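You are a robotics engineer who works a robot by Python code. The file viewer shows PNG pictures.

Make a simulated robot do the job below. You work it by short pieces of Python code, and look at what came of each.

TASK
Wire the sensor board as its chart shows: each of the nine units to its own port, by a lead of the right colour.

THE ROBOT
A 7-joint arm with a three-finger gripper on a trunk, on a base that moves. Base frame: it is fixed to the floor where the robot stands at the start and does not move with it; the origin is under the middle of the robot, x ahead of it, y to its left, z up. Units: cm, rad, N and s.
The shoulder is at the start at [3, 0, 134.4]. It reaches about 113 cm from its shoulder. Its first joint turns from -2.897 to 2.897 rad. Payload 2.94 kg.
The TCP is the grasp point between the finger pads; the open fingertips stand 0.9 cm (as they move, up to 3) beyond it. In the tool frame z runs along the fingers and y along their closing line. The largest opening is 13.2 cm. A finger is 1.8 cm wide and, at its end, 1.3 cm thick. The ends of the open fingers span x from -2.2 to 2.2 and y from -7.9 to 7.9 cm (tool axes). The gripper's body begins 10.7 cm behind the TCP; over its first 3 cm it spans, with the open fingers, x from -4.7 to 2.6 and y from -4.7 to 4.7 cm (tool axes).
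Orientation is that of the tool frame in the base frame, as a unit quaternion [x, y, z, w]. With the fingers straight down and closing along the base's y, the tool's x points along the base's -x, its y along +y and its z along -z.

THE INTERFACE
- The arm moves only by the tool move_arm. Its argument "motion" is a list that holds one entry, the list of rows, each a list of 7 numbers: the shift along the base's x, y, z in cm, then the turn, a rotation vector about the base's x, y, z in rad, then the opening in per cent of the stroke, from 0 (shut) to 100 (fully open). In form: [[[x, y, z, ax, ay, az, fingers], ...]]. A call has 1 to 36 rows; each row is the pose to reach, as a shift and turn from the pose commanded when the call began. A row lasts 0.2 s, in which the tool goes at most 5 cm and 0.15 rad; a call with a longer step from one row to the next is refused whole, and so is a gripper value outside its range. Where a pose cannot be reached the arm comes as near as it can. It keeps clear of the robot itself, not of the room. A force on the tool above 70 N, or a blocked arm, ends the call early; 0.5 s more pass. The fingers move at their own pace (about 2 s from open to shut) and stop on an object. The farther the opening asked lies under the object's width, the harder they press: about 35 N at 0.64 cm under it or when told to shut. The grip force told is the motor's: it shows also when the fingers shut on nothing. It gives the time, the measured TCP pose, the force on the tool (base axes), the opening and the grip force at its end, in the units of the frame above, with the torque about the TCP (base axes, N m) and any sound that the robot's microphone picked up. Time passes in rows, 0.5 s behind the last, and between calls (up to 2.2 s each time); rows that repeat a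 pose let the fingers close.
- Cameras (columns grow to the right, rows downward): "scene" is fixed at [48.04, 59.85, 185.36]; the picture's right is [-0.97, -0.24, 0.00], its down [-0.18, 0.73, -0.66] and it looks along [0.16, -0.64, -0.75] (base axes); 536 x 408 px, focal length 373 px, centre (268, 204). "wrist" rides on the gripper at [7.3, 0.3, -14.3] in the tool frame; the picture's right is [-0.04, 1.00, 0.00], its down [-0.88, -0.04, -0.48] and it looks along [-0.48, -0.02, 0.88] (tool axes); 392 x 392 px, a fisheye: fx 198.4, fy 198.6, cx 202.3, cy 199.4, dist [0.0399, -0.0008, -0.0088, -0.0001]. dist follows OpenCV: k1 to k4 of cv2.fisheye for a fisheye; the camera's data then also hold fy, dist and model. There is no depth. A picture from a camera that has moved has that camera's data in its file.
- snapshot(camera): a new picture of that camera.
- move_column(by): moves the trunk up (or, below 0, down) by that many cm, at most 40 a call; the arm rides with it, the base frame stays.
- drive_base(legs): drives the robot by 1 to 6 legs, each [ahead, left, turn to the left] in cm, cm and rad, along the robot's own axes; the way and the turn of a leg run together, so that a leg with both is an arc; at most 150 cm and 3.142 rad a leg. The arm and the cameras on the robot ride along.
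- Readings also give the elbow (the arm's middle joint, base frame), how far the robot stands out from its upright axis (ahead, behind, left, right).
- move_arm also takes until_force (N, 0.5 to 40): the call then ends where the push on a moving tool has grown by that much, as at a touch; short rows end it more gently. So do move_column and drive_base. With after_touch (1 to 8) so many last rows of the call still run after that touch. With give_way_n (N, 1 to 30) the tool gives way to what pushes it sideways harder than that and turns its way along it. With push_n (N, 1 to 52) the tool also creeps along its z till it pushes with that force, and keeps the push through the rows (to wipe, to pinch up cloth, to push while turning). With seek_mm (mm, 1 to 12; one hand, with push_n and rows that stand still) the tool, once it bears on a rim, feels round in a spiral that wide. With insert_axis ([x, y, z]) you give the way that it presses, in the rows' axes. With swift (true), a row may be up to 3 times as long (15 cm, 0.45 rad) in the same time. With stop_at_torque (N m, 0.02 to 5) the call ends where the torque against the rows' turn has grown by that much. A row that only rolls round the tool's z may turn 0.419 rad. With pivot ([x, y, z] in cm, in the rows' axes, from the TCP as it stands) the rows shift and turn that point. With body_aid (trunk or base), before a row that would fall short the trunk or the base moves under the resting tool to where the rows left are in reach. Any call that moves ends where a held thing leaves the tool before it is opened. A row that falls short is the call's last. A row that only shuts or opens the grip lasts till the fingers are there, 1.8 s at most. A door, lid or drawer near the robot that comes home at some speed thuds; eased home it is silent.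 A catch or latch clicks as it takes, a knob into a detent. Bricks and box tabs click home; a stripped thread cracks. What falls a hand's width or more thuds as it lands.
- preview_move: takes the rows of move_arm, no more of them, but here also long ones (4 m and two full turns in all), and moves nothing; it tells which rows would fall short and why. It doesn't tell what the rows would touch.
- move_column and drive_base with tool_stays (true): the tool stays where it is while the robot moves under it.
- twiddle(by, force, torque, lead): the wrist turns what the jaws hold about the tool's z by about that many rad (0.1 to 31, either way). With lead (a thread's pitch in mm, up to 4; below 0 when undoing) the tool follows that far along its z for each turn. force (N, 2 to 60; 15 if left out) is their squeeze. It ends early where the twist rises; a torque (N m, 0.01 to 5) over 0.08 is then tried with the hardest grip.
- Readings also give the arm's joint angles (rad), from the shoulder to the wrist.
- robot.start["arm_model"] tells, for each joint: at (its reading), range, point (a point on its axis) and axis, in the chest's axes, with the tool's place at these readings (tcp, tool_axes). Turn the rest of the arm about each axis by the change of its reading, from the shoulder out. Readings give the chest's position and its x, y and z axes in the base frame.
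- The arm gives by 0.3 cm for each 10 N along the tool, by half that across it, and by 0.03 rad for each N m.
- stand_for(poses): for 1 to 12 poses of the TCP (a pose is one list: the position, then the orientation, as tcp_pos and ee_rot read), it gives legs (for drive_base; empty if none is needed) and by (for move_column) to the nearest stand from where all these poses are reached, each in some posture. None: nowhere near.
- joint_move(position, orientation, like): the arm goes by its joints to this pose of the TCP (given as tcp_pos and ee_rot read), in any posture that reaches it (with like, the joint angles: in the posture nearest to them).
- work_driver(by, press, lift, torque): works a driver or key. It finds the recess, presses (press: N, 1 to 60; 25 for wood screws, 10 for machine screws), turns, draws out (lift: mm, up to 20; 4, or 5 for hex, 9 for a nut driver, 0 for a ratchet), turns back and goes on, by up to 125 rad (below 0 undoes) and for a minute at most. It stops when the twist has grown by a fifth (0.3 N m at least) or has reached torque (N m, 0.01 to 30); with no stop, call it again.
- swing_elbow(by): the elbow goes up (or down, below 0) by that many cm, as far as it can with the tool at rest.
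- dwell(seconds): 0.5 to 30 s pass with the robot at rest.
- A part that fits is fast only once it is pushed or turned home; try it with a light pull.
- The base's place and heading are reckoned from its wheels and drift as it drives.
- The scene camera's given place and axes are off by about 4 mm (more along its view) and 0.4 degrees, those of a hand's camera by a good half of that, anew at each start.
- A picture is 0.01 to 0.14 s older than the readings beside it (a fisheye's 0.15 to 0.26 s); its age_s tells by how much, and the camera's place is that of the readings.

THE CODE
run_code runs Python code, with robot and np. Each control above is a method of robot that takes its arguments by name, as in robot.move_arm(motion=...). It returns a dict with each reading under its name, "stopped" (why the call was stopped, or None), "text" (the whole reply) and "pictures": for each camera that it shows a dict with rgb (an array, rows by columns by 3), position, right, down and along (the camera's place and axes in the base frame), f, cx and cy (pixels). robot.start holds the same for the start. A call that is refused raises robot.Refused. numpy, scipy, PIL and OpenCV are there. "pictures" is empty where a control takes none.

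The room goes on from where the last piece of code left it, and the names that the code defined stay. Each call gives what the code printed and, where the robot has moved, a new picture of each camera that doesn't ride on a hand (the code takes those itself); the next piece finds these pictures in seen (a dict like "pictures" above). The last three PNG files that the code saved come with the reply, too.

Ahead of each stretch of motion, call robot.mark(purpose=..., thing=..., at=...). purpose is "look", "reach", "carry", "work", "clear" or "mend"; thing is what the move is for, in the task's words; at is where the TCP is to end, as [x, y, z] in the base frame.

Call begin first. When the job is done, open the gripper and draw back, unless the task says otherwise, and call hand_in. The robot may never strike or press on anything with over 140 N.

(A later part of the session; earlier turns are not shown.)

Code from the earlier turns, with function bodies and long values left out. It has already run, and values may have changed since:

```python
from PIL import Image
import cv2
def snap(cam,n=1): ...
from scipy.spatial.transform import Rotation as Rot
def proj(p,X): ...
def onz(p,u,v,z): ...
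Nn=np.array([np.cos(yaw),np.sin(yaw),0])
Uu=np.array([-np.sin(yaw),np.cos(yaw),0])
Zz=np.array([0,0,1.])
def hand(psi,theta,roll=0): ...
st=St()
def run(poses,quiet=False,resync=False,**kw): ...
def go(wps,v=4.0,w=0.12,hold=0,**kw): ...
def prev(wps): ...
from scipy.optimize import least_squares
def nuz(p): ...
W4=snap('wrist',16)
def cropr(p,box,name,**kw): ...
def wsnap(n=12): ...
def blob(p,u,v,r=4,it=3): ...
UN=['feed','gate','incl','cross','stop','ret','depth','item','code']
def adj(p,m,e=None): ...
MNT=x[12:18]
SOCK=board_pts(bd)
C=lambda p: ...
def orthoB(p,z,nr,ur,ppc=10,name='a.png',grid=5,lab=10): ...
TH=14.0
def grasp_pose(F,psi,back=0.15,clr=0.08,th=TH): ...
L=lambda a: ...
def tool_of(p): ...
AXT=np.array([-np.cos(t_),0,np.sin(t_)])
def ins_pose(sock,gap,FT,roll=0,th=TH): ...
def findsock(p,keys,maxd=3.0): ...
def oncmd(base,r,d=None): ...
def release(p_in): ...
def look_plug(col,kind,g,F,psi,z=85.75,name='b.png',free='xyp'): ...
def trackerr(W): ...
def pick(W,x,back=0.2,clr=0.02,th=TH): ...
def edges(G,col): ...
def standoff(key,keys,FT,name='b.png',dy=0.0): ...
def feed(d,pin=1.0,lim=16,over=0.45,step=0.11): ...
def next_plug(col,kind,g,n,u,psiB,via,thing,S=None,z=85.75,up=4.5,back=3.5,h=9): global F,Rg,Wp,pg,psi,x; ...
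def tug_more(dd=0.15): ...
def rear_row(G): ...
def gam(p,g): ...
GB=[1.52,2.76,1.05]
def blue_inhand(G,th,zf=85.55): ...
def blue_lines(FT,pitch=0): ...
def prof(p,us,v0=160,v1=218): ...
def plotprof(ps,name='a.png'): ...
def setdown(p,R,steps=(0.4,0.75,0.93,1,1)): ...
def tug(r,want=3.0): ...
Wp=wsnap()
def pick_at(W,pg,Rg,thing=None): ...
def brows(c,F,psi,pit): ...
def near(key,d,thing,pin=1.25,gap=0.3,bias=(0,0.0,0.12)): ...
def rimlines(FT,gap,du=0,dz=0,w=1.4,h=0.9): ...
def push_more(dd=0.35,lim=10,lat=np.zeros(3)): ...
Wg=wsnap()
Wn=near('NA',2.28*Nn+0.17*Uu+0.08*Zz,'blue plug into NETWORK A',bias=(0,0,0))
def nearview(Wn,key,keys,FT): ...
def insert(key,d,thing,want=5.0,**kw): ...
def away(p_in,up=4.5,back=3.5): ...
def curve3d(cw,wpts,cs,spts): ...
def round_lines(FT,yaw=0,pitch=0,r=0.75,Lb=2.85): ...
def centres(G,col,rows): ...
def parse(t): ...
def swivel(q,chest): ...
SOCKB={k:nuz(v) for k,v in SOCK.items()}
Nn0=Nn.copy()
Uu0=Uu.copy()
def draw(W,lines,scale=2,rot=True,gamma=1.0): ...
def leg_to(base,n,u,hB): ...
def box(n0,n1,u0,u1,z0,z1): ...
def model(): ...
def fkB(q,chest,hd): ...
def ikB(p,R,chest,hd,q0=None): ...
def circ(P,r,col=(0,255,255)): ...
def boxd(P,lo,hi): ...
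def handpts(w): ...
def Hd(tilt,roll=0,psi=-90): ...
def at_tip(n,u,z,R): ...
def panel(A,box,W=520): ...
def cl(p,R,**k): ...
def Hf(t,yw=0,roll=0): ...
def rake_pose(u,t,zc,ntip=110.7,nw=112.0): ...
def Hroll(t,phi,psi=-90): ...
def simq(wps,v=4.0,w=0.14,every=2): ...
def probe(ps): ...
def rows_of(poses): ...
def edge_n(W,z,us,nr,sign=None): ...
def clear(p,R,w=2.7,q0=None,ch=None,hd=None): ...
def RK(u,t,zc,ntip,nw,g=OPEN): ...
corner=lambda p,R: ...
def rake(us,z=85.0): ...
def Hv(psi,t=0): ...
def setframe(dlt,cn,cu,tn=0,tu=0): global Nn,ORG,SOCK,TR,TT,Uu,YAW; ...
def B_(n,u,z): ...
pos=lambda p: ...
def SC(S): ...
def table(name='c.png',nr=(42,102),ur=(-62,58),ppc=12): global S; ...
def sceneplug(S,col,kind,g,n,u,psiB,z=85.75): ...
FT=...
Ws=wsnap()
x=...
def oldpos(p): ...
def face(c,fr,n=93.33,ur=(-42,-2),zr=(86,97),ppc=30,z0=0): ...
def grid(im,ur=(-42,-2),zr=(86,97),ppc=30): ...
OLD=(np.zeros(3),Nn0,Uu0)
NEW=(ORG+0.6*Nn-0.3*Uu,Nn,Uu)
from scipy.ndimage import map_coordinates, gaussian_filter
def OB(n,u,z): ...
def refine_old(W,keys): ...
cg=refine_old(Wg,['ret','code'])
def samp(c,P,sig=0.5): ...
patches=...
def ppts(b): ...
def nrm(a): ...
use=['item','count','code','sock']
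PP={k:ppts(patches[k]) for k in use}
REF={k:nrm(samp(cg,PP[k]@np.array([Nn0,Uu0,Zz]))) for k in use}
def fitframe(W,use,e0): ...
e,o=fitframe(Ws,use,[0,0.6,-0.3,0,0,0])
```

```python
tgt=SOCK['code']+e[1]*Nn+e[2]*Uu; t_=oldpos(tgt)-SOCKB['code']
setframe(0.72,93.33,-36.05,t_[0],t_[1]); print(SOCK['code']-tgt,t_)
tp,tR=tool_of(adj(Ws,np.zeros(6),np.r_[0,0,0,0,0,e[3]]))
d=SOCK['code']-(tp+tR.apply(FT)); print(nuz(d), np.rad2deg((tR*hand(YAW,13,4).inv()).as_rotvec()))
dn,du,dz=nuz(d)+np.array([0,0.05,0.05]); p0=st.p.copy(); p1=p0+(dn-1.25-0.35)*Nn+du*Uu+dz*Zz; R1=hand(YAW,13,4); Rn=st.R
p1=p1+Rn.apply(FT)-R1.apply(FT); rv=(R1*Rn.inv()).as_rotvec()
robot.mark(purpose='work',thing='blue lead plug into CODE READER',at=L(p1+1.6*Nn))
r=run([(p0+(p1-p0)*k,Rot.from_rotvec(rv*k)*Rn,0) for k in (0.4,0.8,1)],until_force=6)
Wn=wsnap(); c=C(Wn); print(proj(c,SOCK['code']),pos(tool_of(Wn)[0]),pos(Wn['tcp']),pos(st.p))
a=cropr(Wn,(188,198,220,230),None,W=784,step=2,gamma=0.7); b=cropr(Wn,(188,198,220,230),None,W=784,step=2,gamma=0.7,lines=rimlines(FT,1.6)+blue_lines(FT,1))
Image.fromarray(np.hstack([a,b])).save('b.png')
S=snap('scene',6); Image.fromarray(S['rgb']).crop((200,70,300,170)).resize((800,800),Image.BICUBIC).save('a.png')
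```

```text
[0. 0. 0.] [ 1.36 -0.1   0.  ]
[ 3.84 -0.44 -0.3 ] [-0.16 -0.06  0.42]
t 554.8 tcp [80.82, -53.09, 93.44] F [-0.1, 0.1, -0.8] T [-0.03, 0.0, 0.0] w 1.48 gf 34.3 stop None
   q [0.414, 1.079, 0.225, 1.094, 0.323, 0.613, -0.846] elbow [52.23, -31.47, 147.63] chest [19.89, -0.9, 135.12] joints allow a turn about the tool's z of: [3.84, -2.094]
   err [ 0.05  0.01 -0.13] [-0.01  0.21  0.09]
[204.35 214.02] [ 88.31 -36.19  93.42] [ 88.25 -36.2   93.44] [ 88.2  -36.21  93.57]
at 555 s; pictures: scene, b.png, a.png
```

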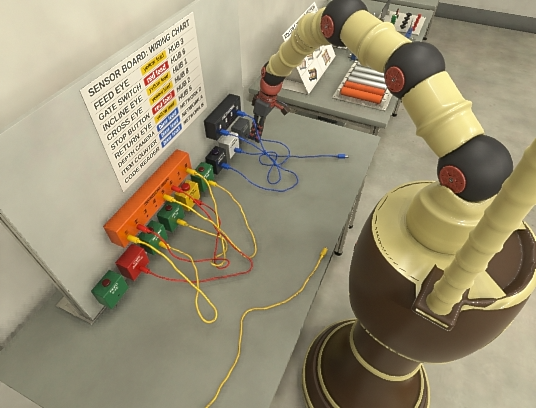

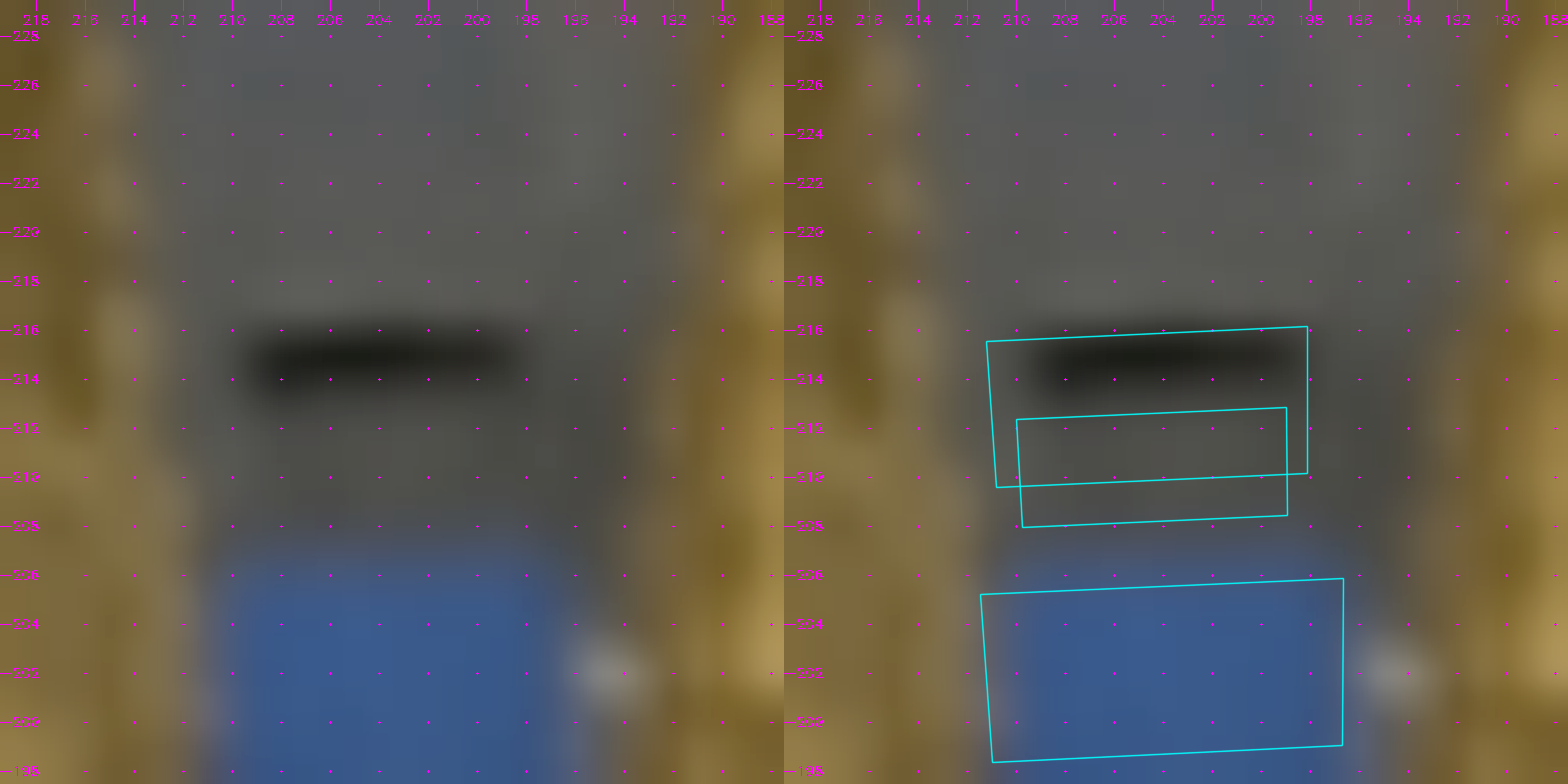

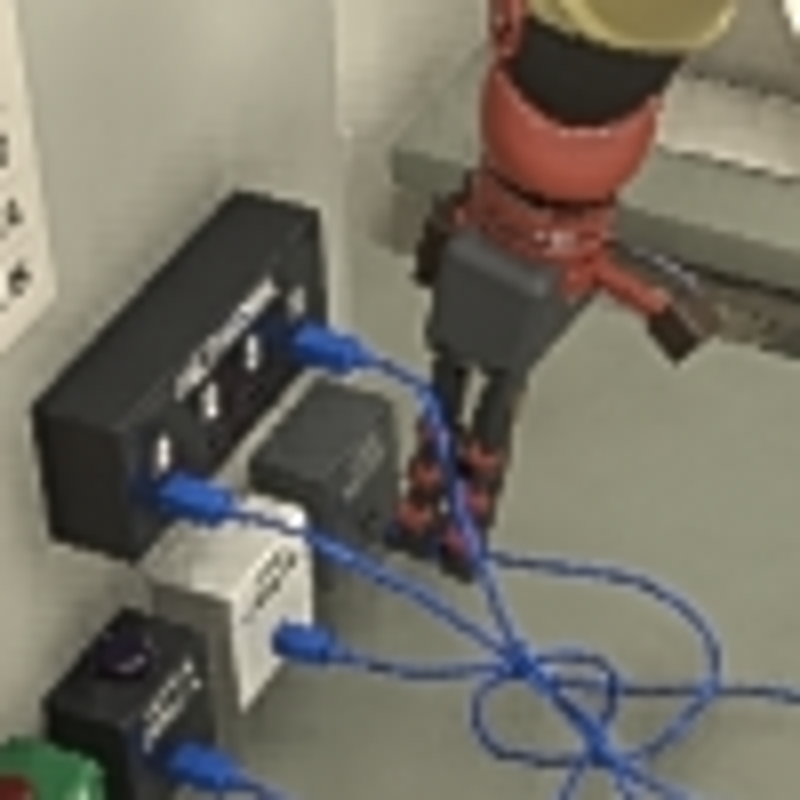

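```python
du,dz=-0.02,0.07
ok=insert('code',1.55*Nn+(du-0.14)*Uu+(dz-0.08)*Zz,'blue lead plug into CODE READER',pin=1.25,lim=18,over=0.6)
print(st.log[-2][:700])
```

```text
t 559.0 tcp [81.78, -53.3, 93.46] F [-4.3, -0.1, 1.0] T [-0.08, 0.11, 0.01] w 1.55 gf 35.1 stop stopped in row 18: the force on the tool changed by as much as was asked; the commanded pose now lies on the row's line, as far along as the tool got
   q [0.403, 1.107, 0.209, 1.058, 0.298, 0.639, -0.813] elbow [52.31, -31.22, 146.97] chest [19.98, -0.77, 135.19] joints allow a turn about the tool's z of: [3.84, -2.094] | stopped in row 18: the force on the tool changed by as much as was asked; the commanded pose now lies on the row's line, as far along as the tool got
   err [-1.08  0.21 -0.18] [-0.22  0.46  0.07]
offset from home (n,u,z) [-0.52  0.01 -0.18] F nuz [-4.21 -0.88  1.  ]
snap False holds False
time_s: 554.8
tcp_pos: [80.82, -53.09, 93.44]
ee_rot: [0.094, 0.989, 0.024, 0.114]
force: [-0.1, 0.1, -0.8]
torque: [-0.03, 0.0, 0.0]
gripper_width: 1.48
gripper_force: 34.3
joint angles: [0.414, 1.079, 0.225, 1.094, 0.323, 0.613, -0.846]
elbow: [52.23, -31.47, 147.63]
joints allow a turn about the tool's z of: [3.84, -2.094]
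trunk travel left (down, up): [-41.7, 12.3]
robot x, y, heading: [19.81, -0.5, -0.37]
stands out: [79.1, 29.8, 27.0, 36.1]
chest position: [19.89, -0.9, 135.12]
chest axes: [[0.9317, -0.3631, -0.0066], [0.3631, 0.9318, 0.0017], [0.0055, -0.004, 1.0]]
at 559 s; pictures: scene, a.png
```

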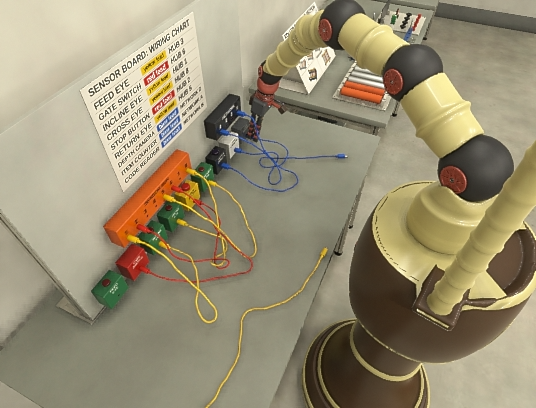

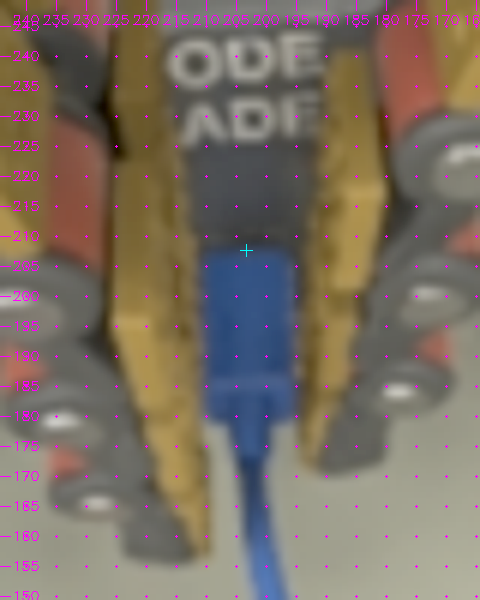

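```python
print(st.log[-1])
Wg2=wsnap(16); c=C(Wg2); print(pos(tool_of(Wg2)[0]),pos(Wg2['tcp']),pos(st.p))
a=cropr(Wn,(180,170,226,216),None,W=784,step=2,gamma=0.6); b=cropr(Wg2,(180,170,226,216),None,W=784,step=2,gamma=0.6,marks=[proj(c,SOCK['code']+0.525*Zz)])
Image.fromarray(np.hstack([a,b])).save('b.png')
S=snap('scene',10); Image.fromarray(S['rgb']).crop((215,85,285,155)).resize((980,980),Image.BICUBIC).save('a.png')
```

```text
time_s: 559.0
tcp_pos: [81.78, -53.3, 93.46]
ee_rot: [0.094, 0.989, 0.022, 0.112]
force: [-4.3, -0.1, 1.0]
torque: [-0.08, 0.11, 0.01]
gripper_width: 1.55
gripper_force: 35.1
joint angles: [0.403, 1.107, 0.209, 1.058, 0.298, 0.639, -0.813]
elbow: [52.31, -31.22, 146.97]
joints allow a turn about the tool's z of: [3.84, -2.094]
trunk travel left (down, up): [-41.7, 12.3]
robot x, y, heading: [19.83, -0.5, -0.37]
stands out: [80.0, 29.8, 27.0, 35.9]
chest position: [19.98, -0.77, 135.19]
chest axes: [[0.9319, -0.3627, -0.0056], [0.3627, 0.9319, 0.0018], [0.0046, -0.0037, 1.0]]
stopped in row 18: the force on the tool changed by as much as was asked; the commanded pose now lies on the row's line, as far along as the tool got
[ 89.23 -36.14  93.49] [ 89.23 -36.23  93.46] [ 89.23 -36.23  93.64]
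at 559 s; pictures: b.png, a.png
```

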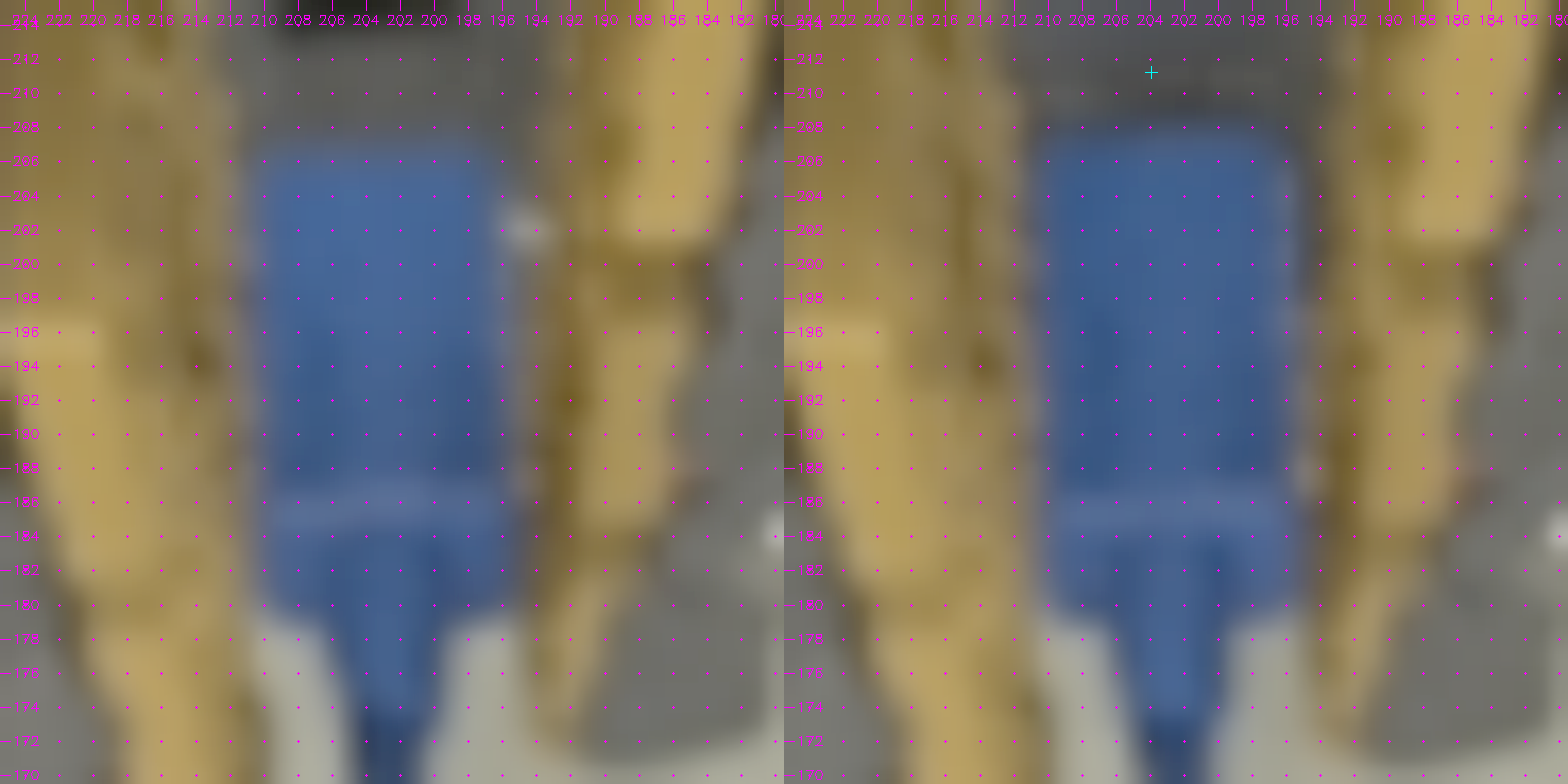

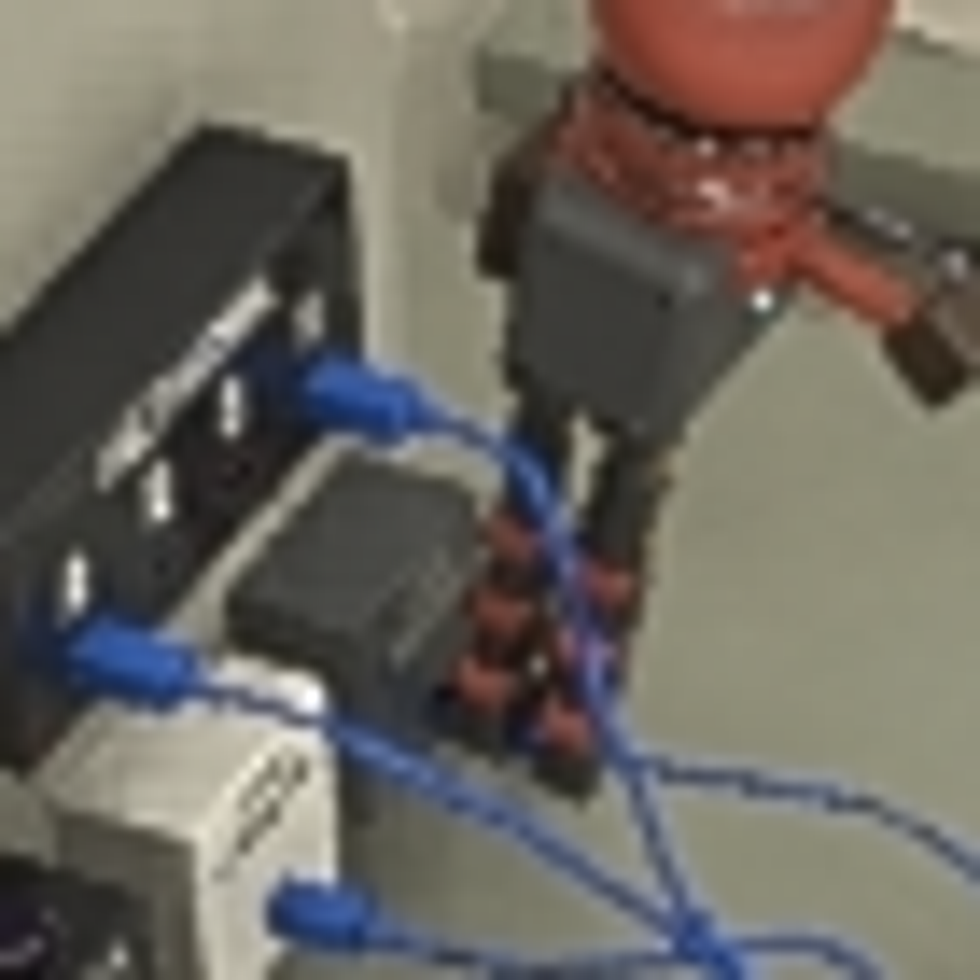

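```python
p0=st.p.copy(); Rn=st.R; R1=hand(YAW,12.3,0.5); rv=(R1*Rn.inv()).as_rotvec()
piv=p0+Rn.apply(FT+0.6*AXT)
def about(k,extra):
    R_=Rot.from_rotvec(rv*k)*Rn; return (piv-R_.apply(FT+0.6*AXT)+extra*k,R_,0)
r=run([about(k,0.08*Zz) for k in (0.35,0.7,1,1,1)],until_force=10)
print('F',nuz(r.get('mean force',r['force'])),'T',nuz(r['torque']))
if not r['stopped']:
    st.base=st.p.copy(); st.Rk=st.R; st.full=st.p+0.5*Nn
    r=push_more(1.15,lim=16); snapd='snap' in r['text'] or 'click' in r['text']; print('snap',snapd)
    if snapd: print('holds',tug(r,want=5))
Wg2=wsnap(16); c=C(Wg2); print(pos(tool_of(Wg2)[0]),pos(Wg2['tcp']),pos(st.p))
cropr(Wg2,(180,170,226,216),'b.png',W=784,step=2,gamma=0.6,marks=[proj(c,SOCK['code']+0.525*Zz)])
S=snap('scene',10); Image.fromarray(S['rgb']).crop((215,85,285,155)).resize((700,700),Image.BICUBIC).save('a.png')
```

```text
t 560.1 tcp [81.8, -53.1, 93.52] F [-0.6, -1.2, -2.6] T [0.01, 0.11, -0.04] w 1.55 gf 34.6 stop None
   q [0.384, 1.079, 0.222, 1.093, 0.223, 0.579, -0.744] elbow [52.88, -30.38, 147.67] chest [20.07, -0.9, 135.17] mean force: [-0.12, -0.27, -1.17] | joints allow a turn about the tool's z of: [3.665, -2.269]
   err [-0.04  0.05 -0.25] [ 0.1   0.23 -0.18]
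F [-0.07 -0.29 -1.17] T [-0.01  0.11 -0.04]
t 562.9 tcp [82.19, -53.12, 93.58] F [-5.4, 0.6, 1.4] T [0.03, 0.09, 0.06] w 1.55 gf 34.6 stop stopped in row 11: the force on the tool changed by as much as was asked; the commanded pose now lies on the row's line, as far along as the tool got
   q [0.38, 1.096, 0.213, 1.068, 0.213, 0.602, -0.733] elbow [53.05, -30.39, 147.16] chest [19.96, -0.9, 135.18] joints allow a turn about the tool's z of: [3.665, -2.269] | heard: snap | stopped in row 11: the force on the tool changed by as much as was asked; the commanded pose now lies on the row's line, as far along as the tool got
   err [-0.78  0.24 -0.19] [0.23 0.69 0.07]
offset from home (n,u,z) [-0.16  0.09 -0.19] F nuz [-5.42 -0.39  1.4 ]
snap True
pull force (n,u,z) [ 5.66 -0.54 -3.69] moved [-0.04  0.01 -0.03] []
holds True
[ 89.61 -35.98  93.67] [ 89.55 -35.96  93.55] [ 89.18 -36.07  93.77]
at 564 s; pictures: scene, b.png, a.png
```

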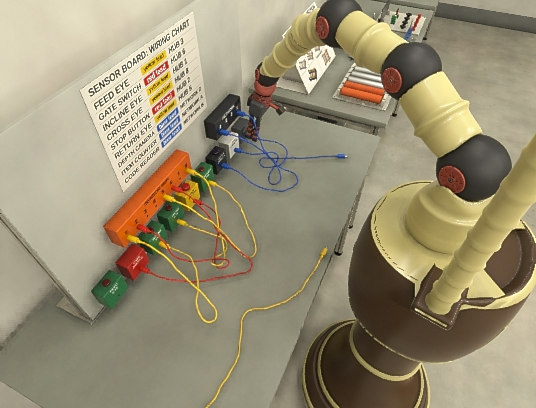

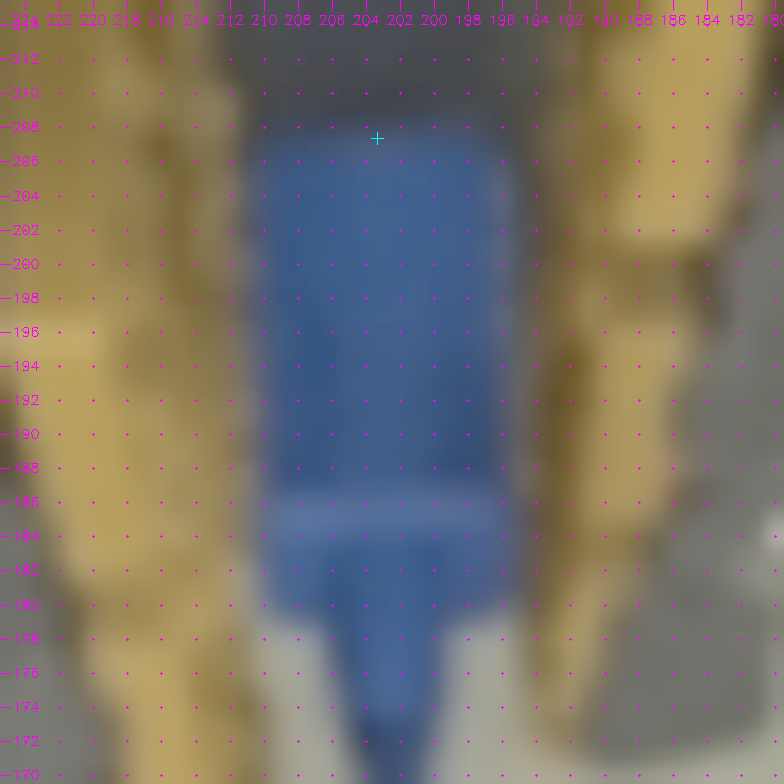

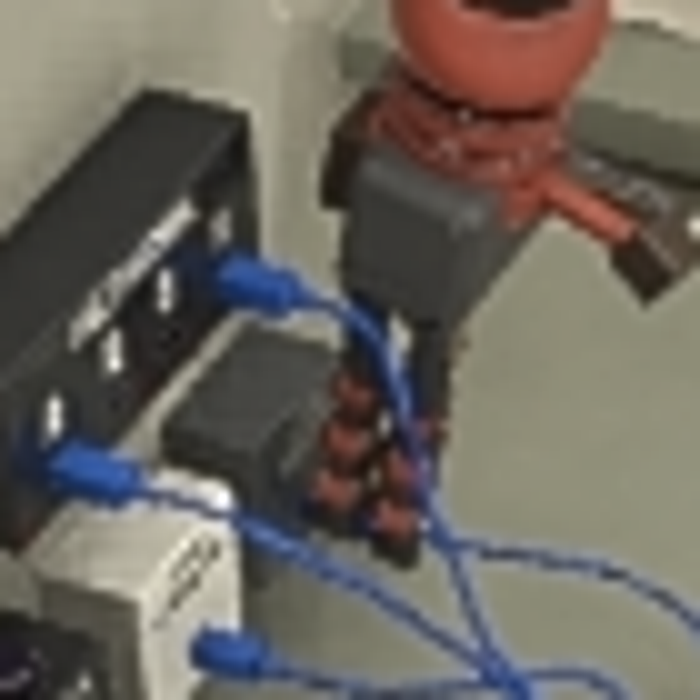

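```python
S=snap('scene',12); sc=SC(S)
print(pos(onz(sc,345.2,156.4,85.5)),pos(onz(sc,338,156.2,85.5)))
orthoB(sc,85.5,(44,96),(-66,-5),18,'a.png')
print(st.home-st.p)
```

```text
[ 54.58 -46.62  85.5 ] [ 57.22 -45.52  85.5 ]
[ 0.17 -0.03  0.  ]
at 564 s; pictures: a.png
```

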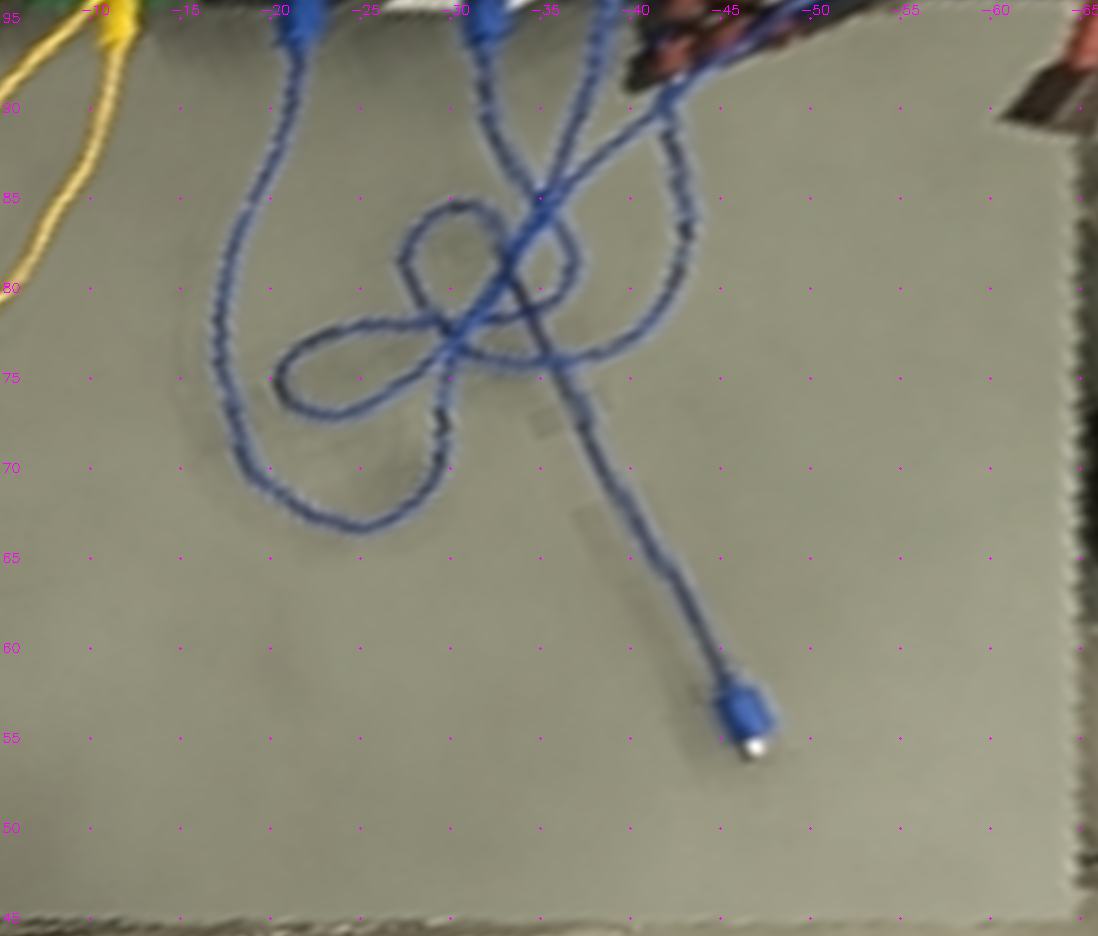

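```python
robot.mark(purpose='clear',thing='blue lead plug in CODE READER',at=L(st.home-3.5*Nn+4.5*Zz))
release(st.home)
next_plug('b','b',GB,55.2,-46.7,-155,[(79,-41,100.5,-15),(67,-44,100,-85)],'other plug of the blue lead, for NETWORK B',S=S,z=85.53,h=8)
print(pos(x[:3]),x[3]-YAW)
```

```text
scene fit [ 55.11 -46.9   85.53] -152.6207736721509 0.067
every row is in reach
t 570.0 tcp [49.15, -56.64, 96.2] F [0.5, 0.2, 0.2] T [0.0, 0.03, -0.01] w 2.69 gf 0.0 stop None
   q [0.642, 0.709, 0.529, 1.351, -0.391, 0.649, 2.155] elbow [41.74, -32.91, 155.41] chest [19.77, -0.89, 135.13] joints allow a turn about the tool's z of: [0.873, -5.061]
   err [-0.04  0.06 -0.15] [ 0.03 -0.18  0.15]
wrist fit [ 55.05 -46.55  85.53] heading -154.5 pitch 0.0 [1.52 2.76 1.05] rms 0.087 moved [-0.06  0.35  0.  ]
[ 55.05 -46.55  85.53] -154.47878487528604
at 570 s; pictures: scene, b.png
```

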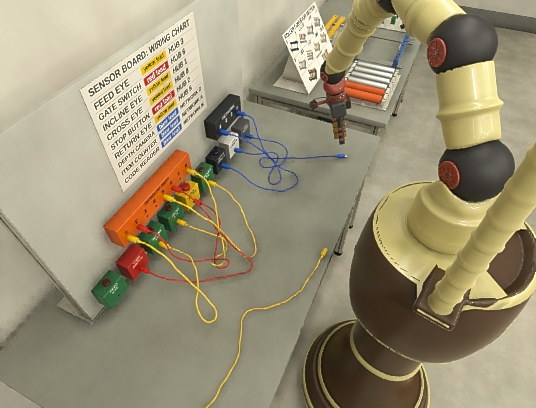

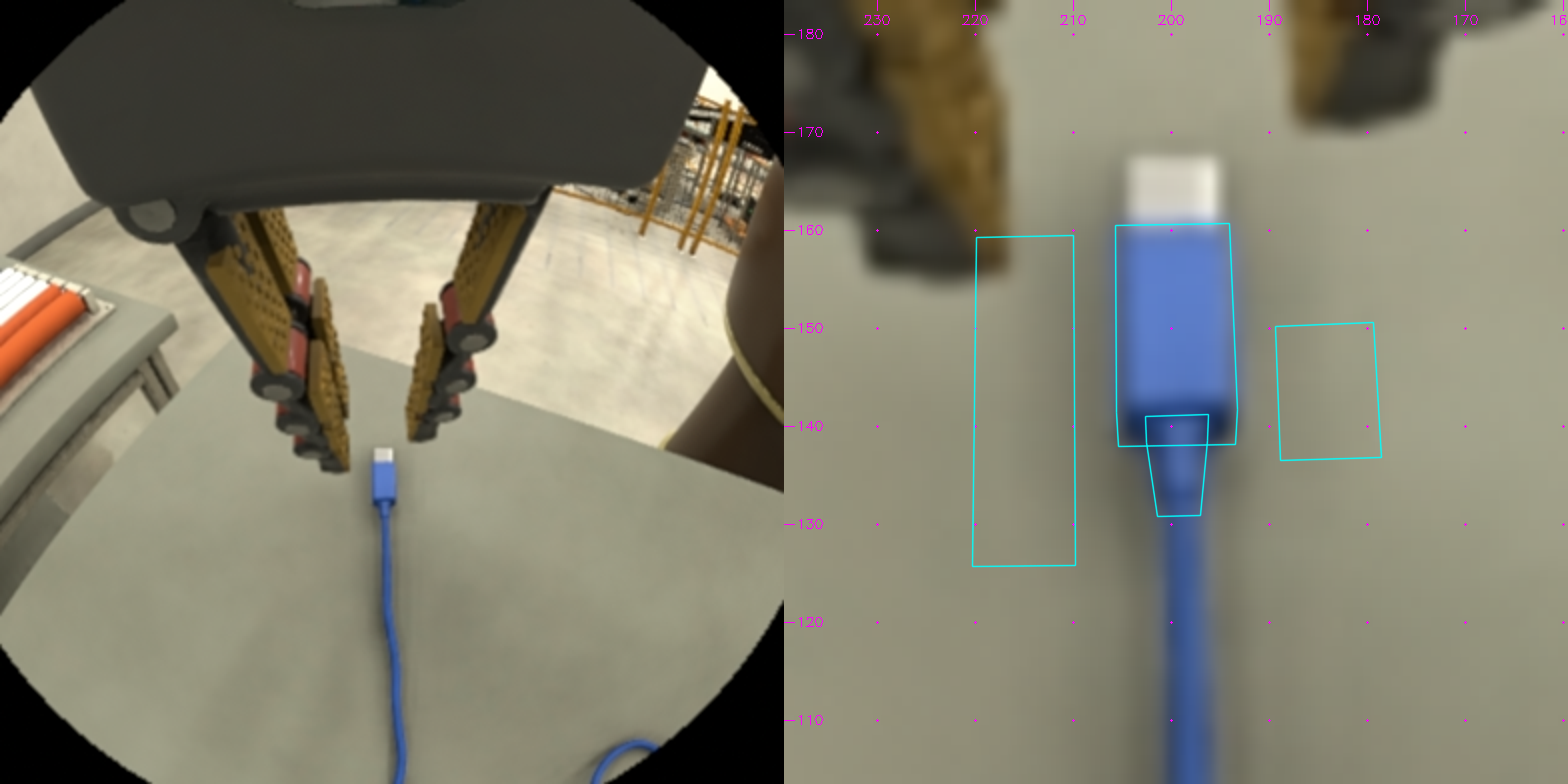

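```python
pg,Rg=grasp_pose(x[:3],x[3],back=0.22,clr=0.03)
G=pick_at(Wp,pg,Rg); FT=blue_inhand(G,TH,zf=85.53)
cropr(G,(180,170,226,216),'b.png',W=784,step=2,gamma=0.7,lines=blue_lines(FT))
```

```text
every row is in reach
t 573.0 tcp [49.1, -56.5, 88.29] F [0.0, -0.4, 0.8] T [0.0, 0.04, 0.0] w 1.47 gf 34.5 stop None
   q [0.642, 0.853, 0.557, 1.251, -0.424, 0.593, 2.229] elbow [43.02, -34.83, 149.55] chest [19.78, -0.93, 135.13] mean force: [0.09, 0.08, 1.28] | joints allow a turn about the tool's z of: [0.698, -5.236]
   err [ 0.01 -0.02 -0.15] [0.23 0.05 0.11]
tcp z 88.27385997617316 wanted [ 49.25 -56.43  88.38]
front edge row (colour) [201.45]
front centre [-2.25  0.    3.42] s 3.010399196111795 h -2.769972876346401
at 573 s; pictures: scene, b.png
```

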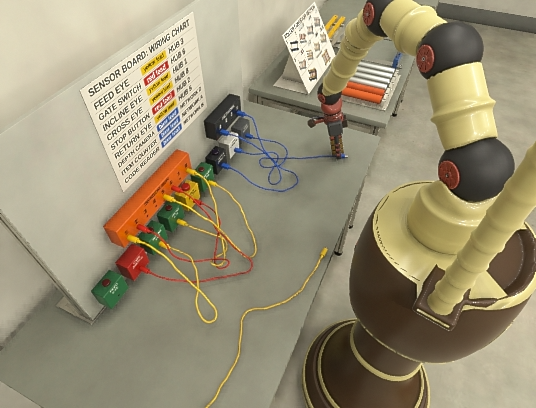

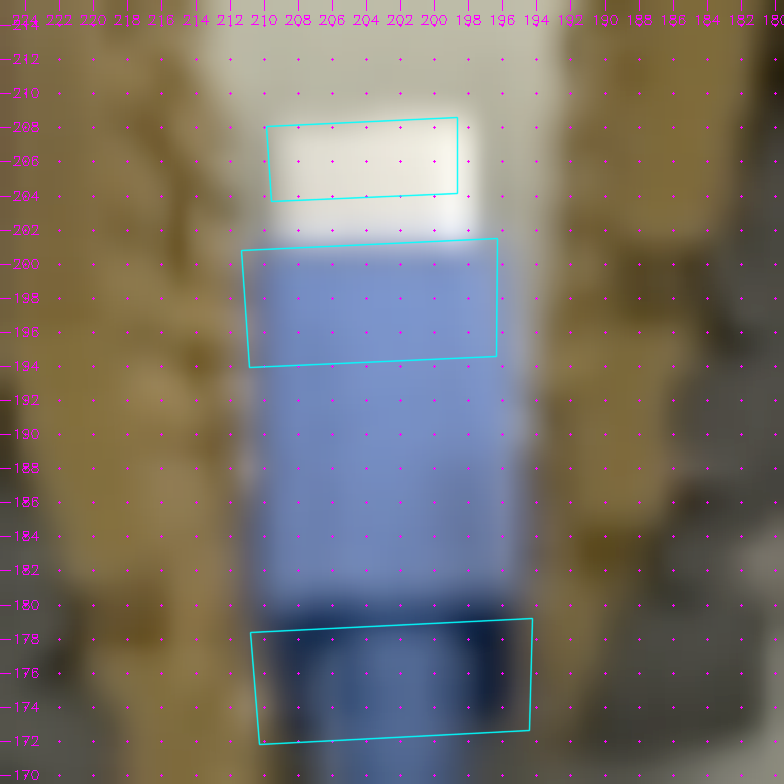

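```python
FT[1]=-0.05
ps_,Rs_=ins_pose(SOCK['NB'],2.4,FT); ps_=ps_+0.2*Zz
wps=[(st.p+3*Zz+0.8*Nn,st.R,0),(B_(62,-43,100),Hv(245,TH),0),(B_(68,-37,109),Hv(305,TH),0),(B_(75,-28,111.5),Hv(350,TH),0),(ps_-6*Nn+2.6*Zz-0.8*Uu,Rs_,0),(ps_-2.3*Nn+0.7*Zz,Rs_,0),(ps_,Rs_,0)]
r=prev(wps)
if 'every row' in r['text']:
    robot.mark(purpose='carry',thing='blue lead plug to NETWORK B',at=L(ps_))
    r=go(wps,v=3.6,w=0.13)
    Ws=wsnap(16); c=C(Ws)
    a=cropr(Ws,(150,185,250,245),None,W=784,step=5,marks=[proj(c,SOCK[k]) for k in ('NB','NC')],gamma=0.55)
    b=cropr(Ws,(0,0,392,392),None,W=784,step=40,marks=[proj(c,SOCK[k]) for k in ['code','NB','NC','ND','NA','item','depth','H7']],gamma=0.7)
    Image.fromarray(np.hstack([b,np.vstack([a,np.zeros((784-a.shape[0],784,3),np.uint8)])])).save('b.png')
    print('cam-based tool',pos(tool_of(Ws)[0]),'reading',pos(Ws['tcp']),'cmd',pos(st.p)); o=findsock(Ws,['NB','NC','H7'])
    S=snap('scene',6); Image.fromarray(S['rgb']).crop((180,50,340,210)).resize((960,960),Image.BICUBIC).save('a.png')
```

```text
every row is in reach
t 579.6 tcp [83.01, -39.7, 107.82] F [0.8, 0.0, -0.4] T [-0.02, 0.03, 0.0] w 1.54 gf 35.1 stop None
   q [0.227, 0.667, 0.293, 1.449, 0.206, 0.511, -0.583] elbow [50.28, -20.74, 162.5] chest [19.91, -0.78, 135.14] joints allow a turn about the tool's z of: [3.491, -2.443]
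   err [ 0.01 -0.02 -0.02] [ 0.01 -0.08 -0.03]
cam-based tool [ 87.95 -22.54 107.81] reading [ 87.96 -22.63 107.82] cmd [ 87.94 -22.62 107.84]
   NB [202.69 213.33] [-0.84  0.5 ]
   NC not found [167.81 214.34] [158.22 210.45]
   H7 not found [394.13 200.35] None
at 580 s; pictures: scene, b.png, a.png
```

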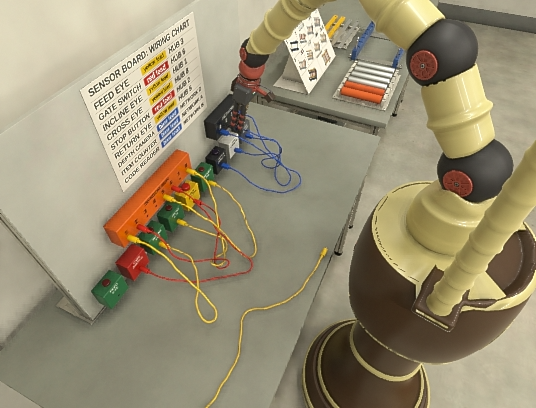

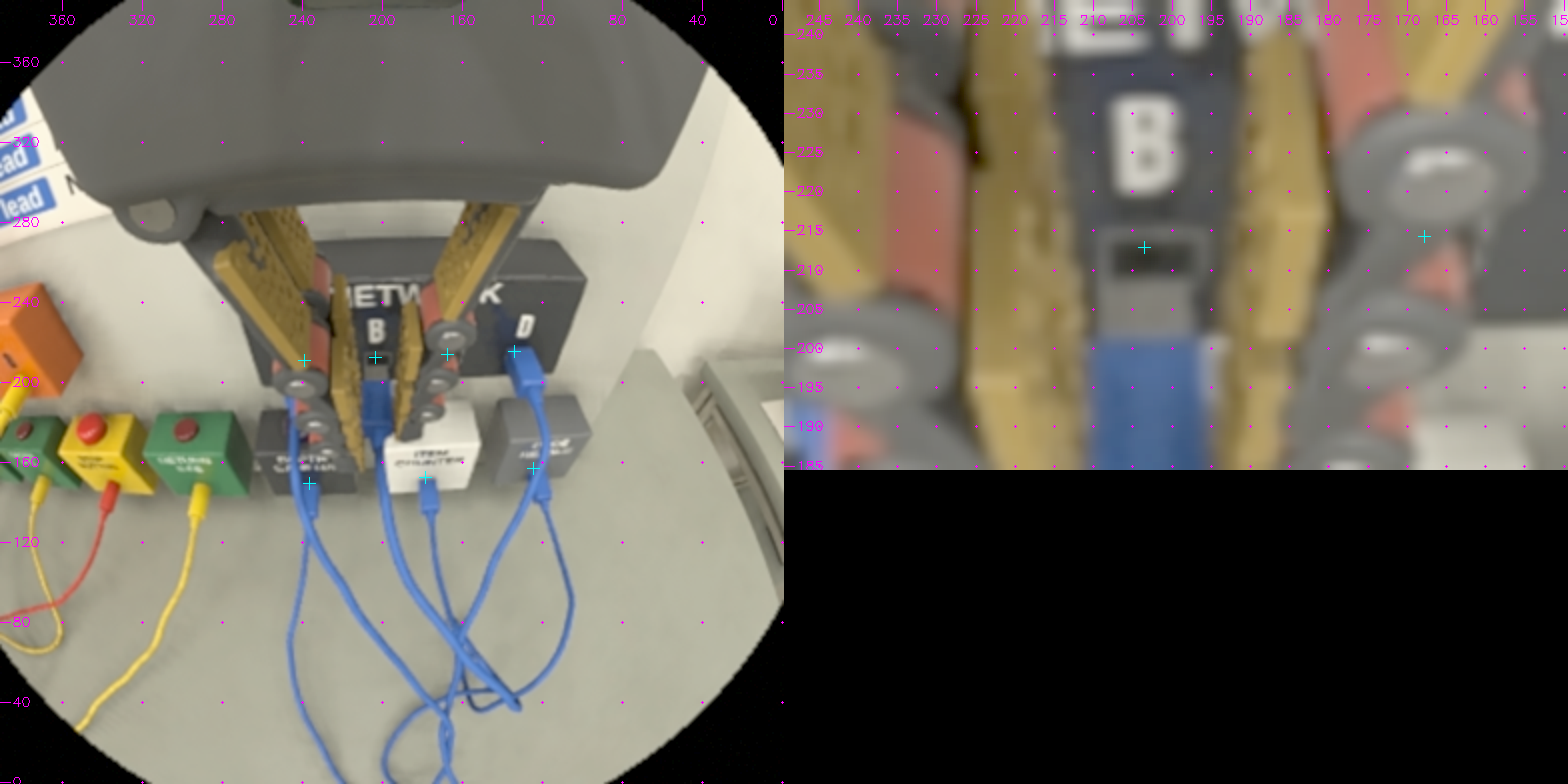

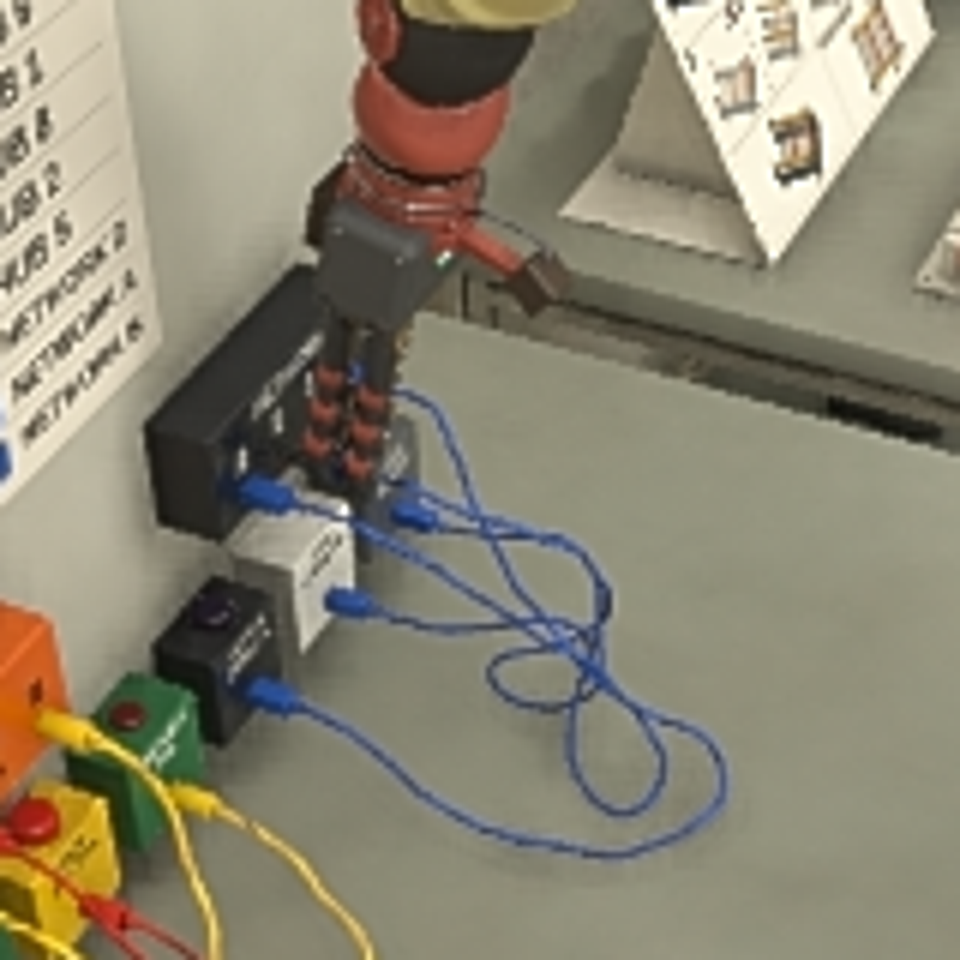

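```python
cropr(Ws,(190,196,216,222),'b.png',W=784,step=2,gamma=0.55,marks=[proj(C(Ws),SOCK['NB'])],lines=blue_lines(FT))
patches.update(icl=(-29.4,-24.0,93.2,95.7),rel=(-10.2,-4.4,93.2,95.7),ib=(-30.6,-28.2,88.3,91),ibl=(-24.9,-23.2,88.3,91))
def refpatch(k,cref,sz=0.22,su=0.08):
    b=patches[k]; us=np.arange(b[0],b[1],0.07); zs=np.arange(b[2],b[3],0.07); U,Z=np.meshgrid(us,zs); P=np.c_[np.full(U.size,93.33),U.ravel(),Z.ravel()]
    PP[k]=P; REF[k]=nrm(gaussian_filter(samp(cref,P@np.array([Nn0,Uu0,Zz])).reshape(U.shape),(sz/0.07,su/0.07),mode='nearest').ravel())
for k in ('icl','rel','ibl'): refpatch(k,cg)
def fitpose(W,use,obs,sp=(0.2,0.15,0.1)):
    def res(e):
        e=e-1; c=adj(W,MNT,np.r_[np.deg2rad(e[0]*Nn+e[1]*Uu+e[2]*Zz),e[3]*Nn+e[4]*Uu+e[5]*Zz]); out=[]
        for k in use: out.append((nrm(samp(c,ORG+PP[k]@np.array([Nn,Uu,Zz])))-REF[k])/np.sqrt(len(PP[k]))*7)
        for k,uv in obs: out.append((proj(c,SOCK[k])-uv)/0.2)
        return np.r_[np.concatenate(out),e[:3]/[0.12,0.12,0.3],e[3:]/sp]
    o=least_squares(res,np.ones(6),diff_step=0.01); e=o.x-1
    print('e',e,'cost',round(o.cost,1),'sd',np.sqrt(np.diag(np.linalg.inv(o.jac.T@o.jac))))
    return tool_of(adj(W,np.zeros(6),np.r_[np.deg2rad(e[0]*Nn+e[1]*Uu+e[2]*Zz),e[3]*Nn+e[4]*Uu+e[5]*Zz]))
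for use in (['icl'],['rel'],['icl','rel','ibl']):
    tp,tR=fitpose(Ws,use,[('NB',np.array([202.45,211.3]))]); print(use,'tool',pos(tp),'d',nuz(SOCK['NB']-(tp+tR.apply(FT))))
```

```text
e [ 0.04 -0.07  0.21  0.29  0.04 -0.06] cost 6.3 sd [0.11 0.11 0.25 0.09 0.07 0.07]
['icl'] tool [ 88.26 -22.45 107.76] d [ 2.08 -0.18 -0.12]
e [ 0.05 -0.05 -0.08  0.19  0.12  0.03] cost 5.0 sd [0.1  0.11 0.18 0.08 0.06 0.07]
['rel'] tool [ 88.15 -22.43 107.85] d [ 2.19 -0.18 -0.21]
e [ 0.13 -0.1   0.17  0.28  0.04 -0.06] cost 13.2 sd [0.09 0.11 0.13 0.07 0.05 0.05]
['icl', 'rel', 'ibl'] tool [ 88.25 -22.44 107.77] d [ 2.09 -0.19 -0.13]
at 580 s; pictures: b.png
```

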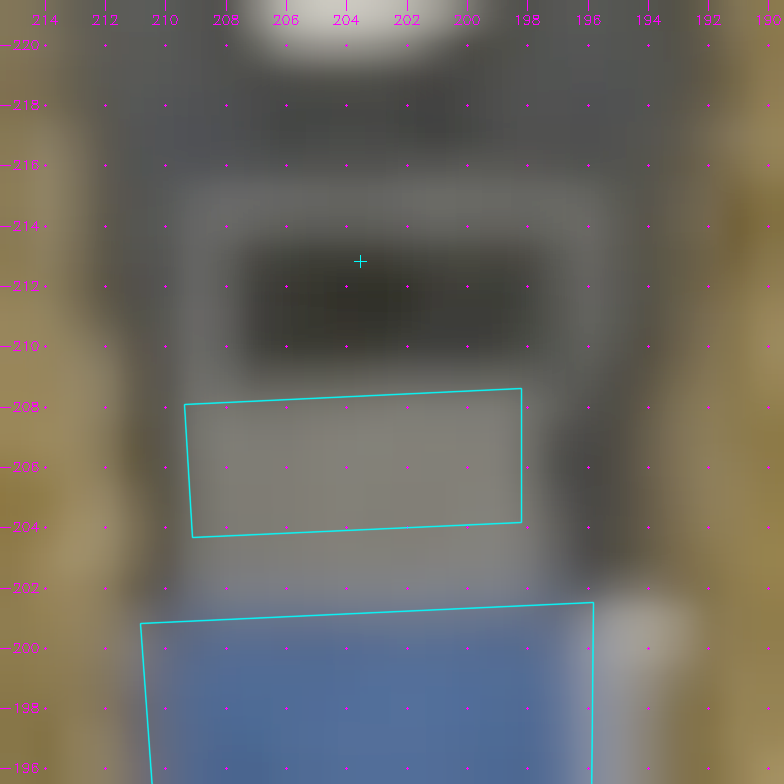

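```python
d=2.12*Nn-0.19*Uu-0.15*Zz
Wn=near('NB',d,'blue lead plug into NETWORK B',bias=(0,0.02,0.08))
print(pos(tool_of(Wn)[0]),pos(Wn['tcp']),pos(st.p),st.last['force'])
tp,tR=fitpose(Wn,['icl','rel','ibl'],[],sp=(0.3,0.15,0.1)); print(pos(tp),nuz(SOCK['NB']-(tp+tR.apply(FT))))
a=cropr(Wn,(190,194,216,220),None,W=784,step=2,gamma=0.55); b=cropr(Wn,(190,194,216,220),None,W=784,step=2,gamma=0.55,lines=rimlines(FT,1.55,w=1.5,h=1.15)+rimlines(FT,1.55,w=1.15,h=0.7)+blue_lines(FT)[2:])
Image.fromarray(np.hstack([a,b])).save('b.png')
```

```text
[ 88.58 -22.77 107.68] [ 88.65 -22.84 107.74] [ 88.51 -22.79 107.77] [-0.4, -0.4, 0.1]
e [ 0.03 -0.02  0.19  0.11  0.13 -0.05] cost 17.5 sd [0.11 0.11 0.14 0.08 0.08 0.08]
[ 88.69 -22.6  107.63] [ 1.65 -0.03  0.01]
at 581 s; pictures: scene, b.png
```

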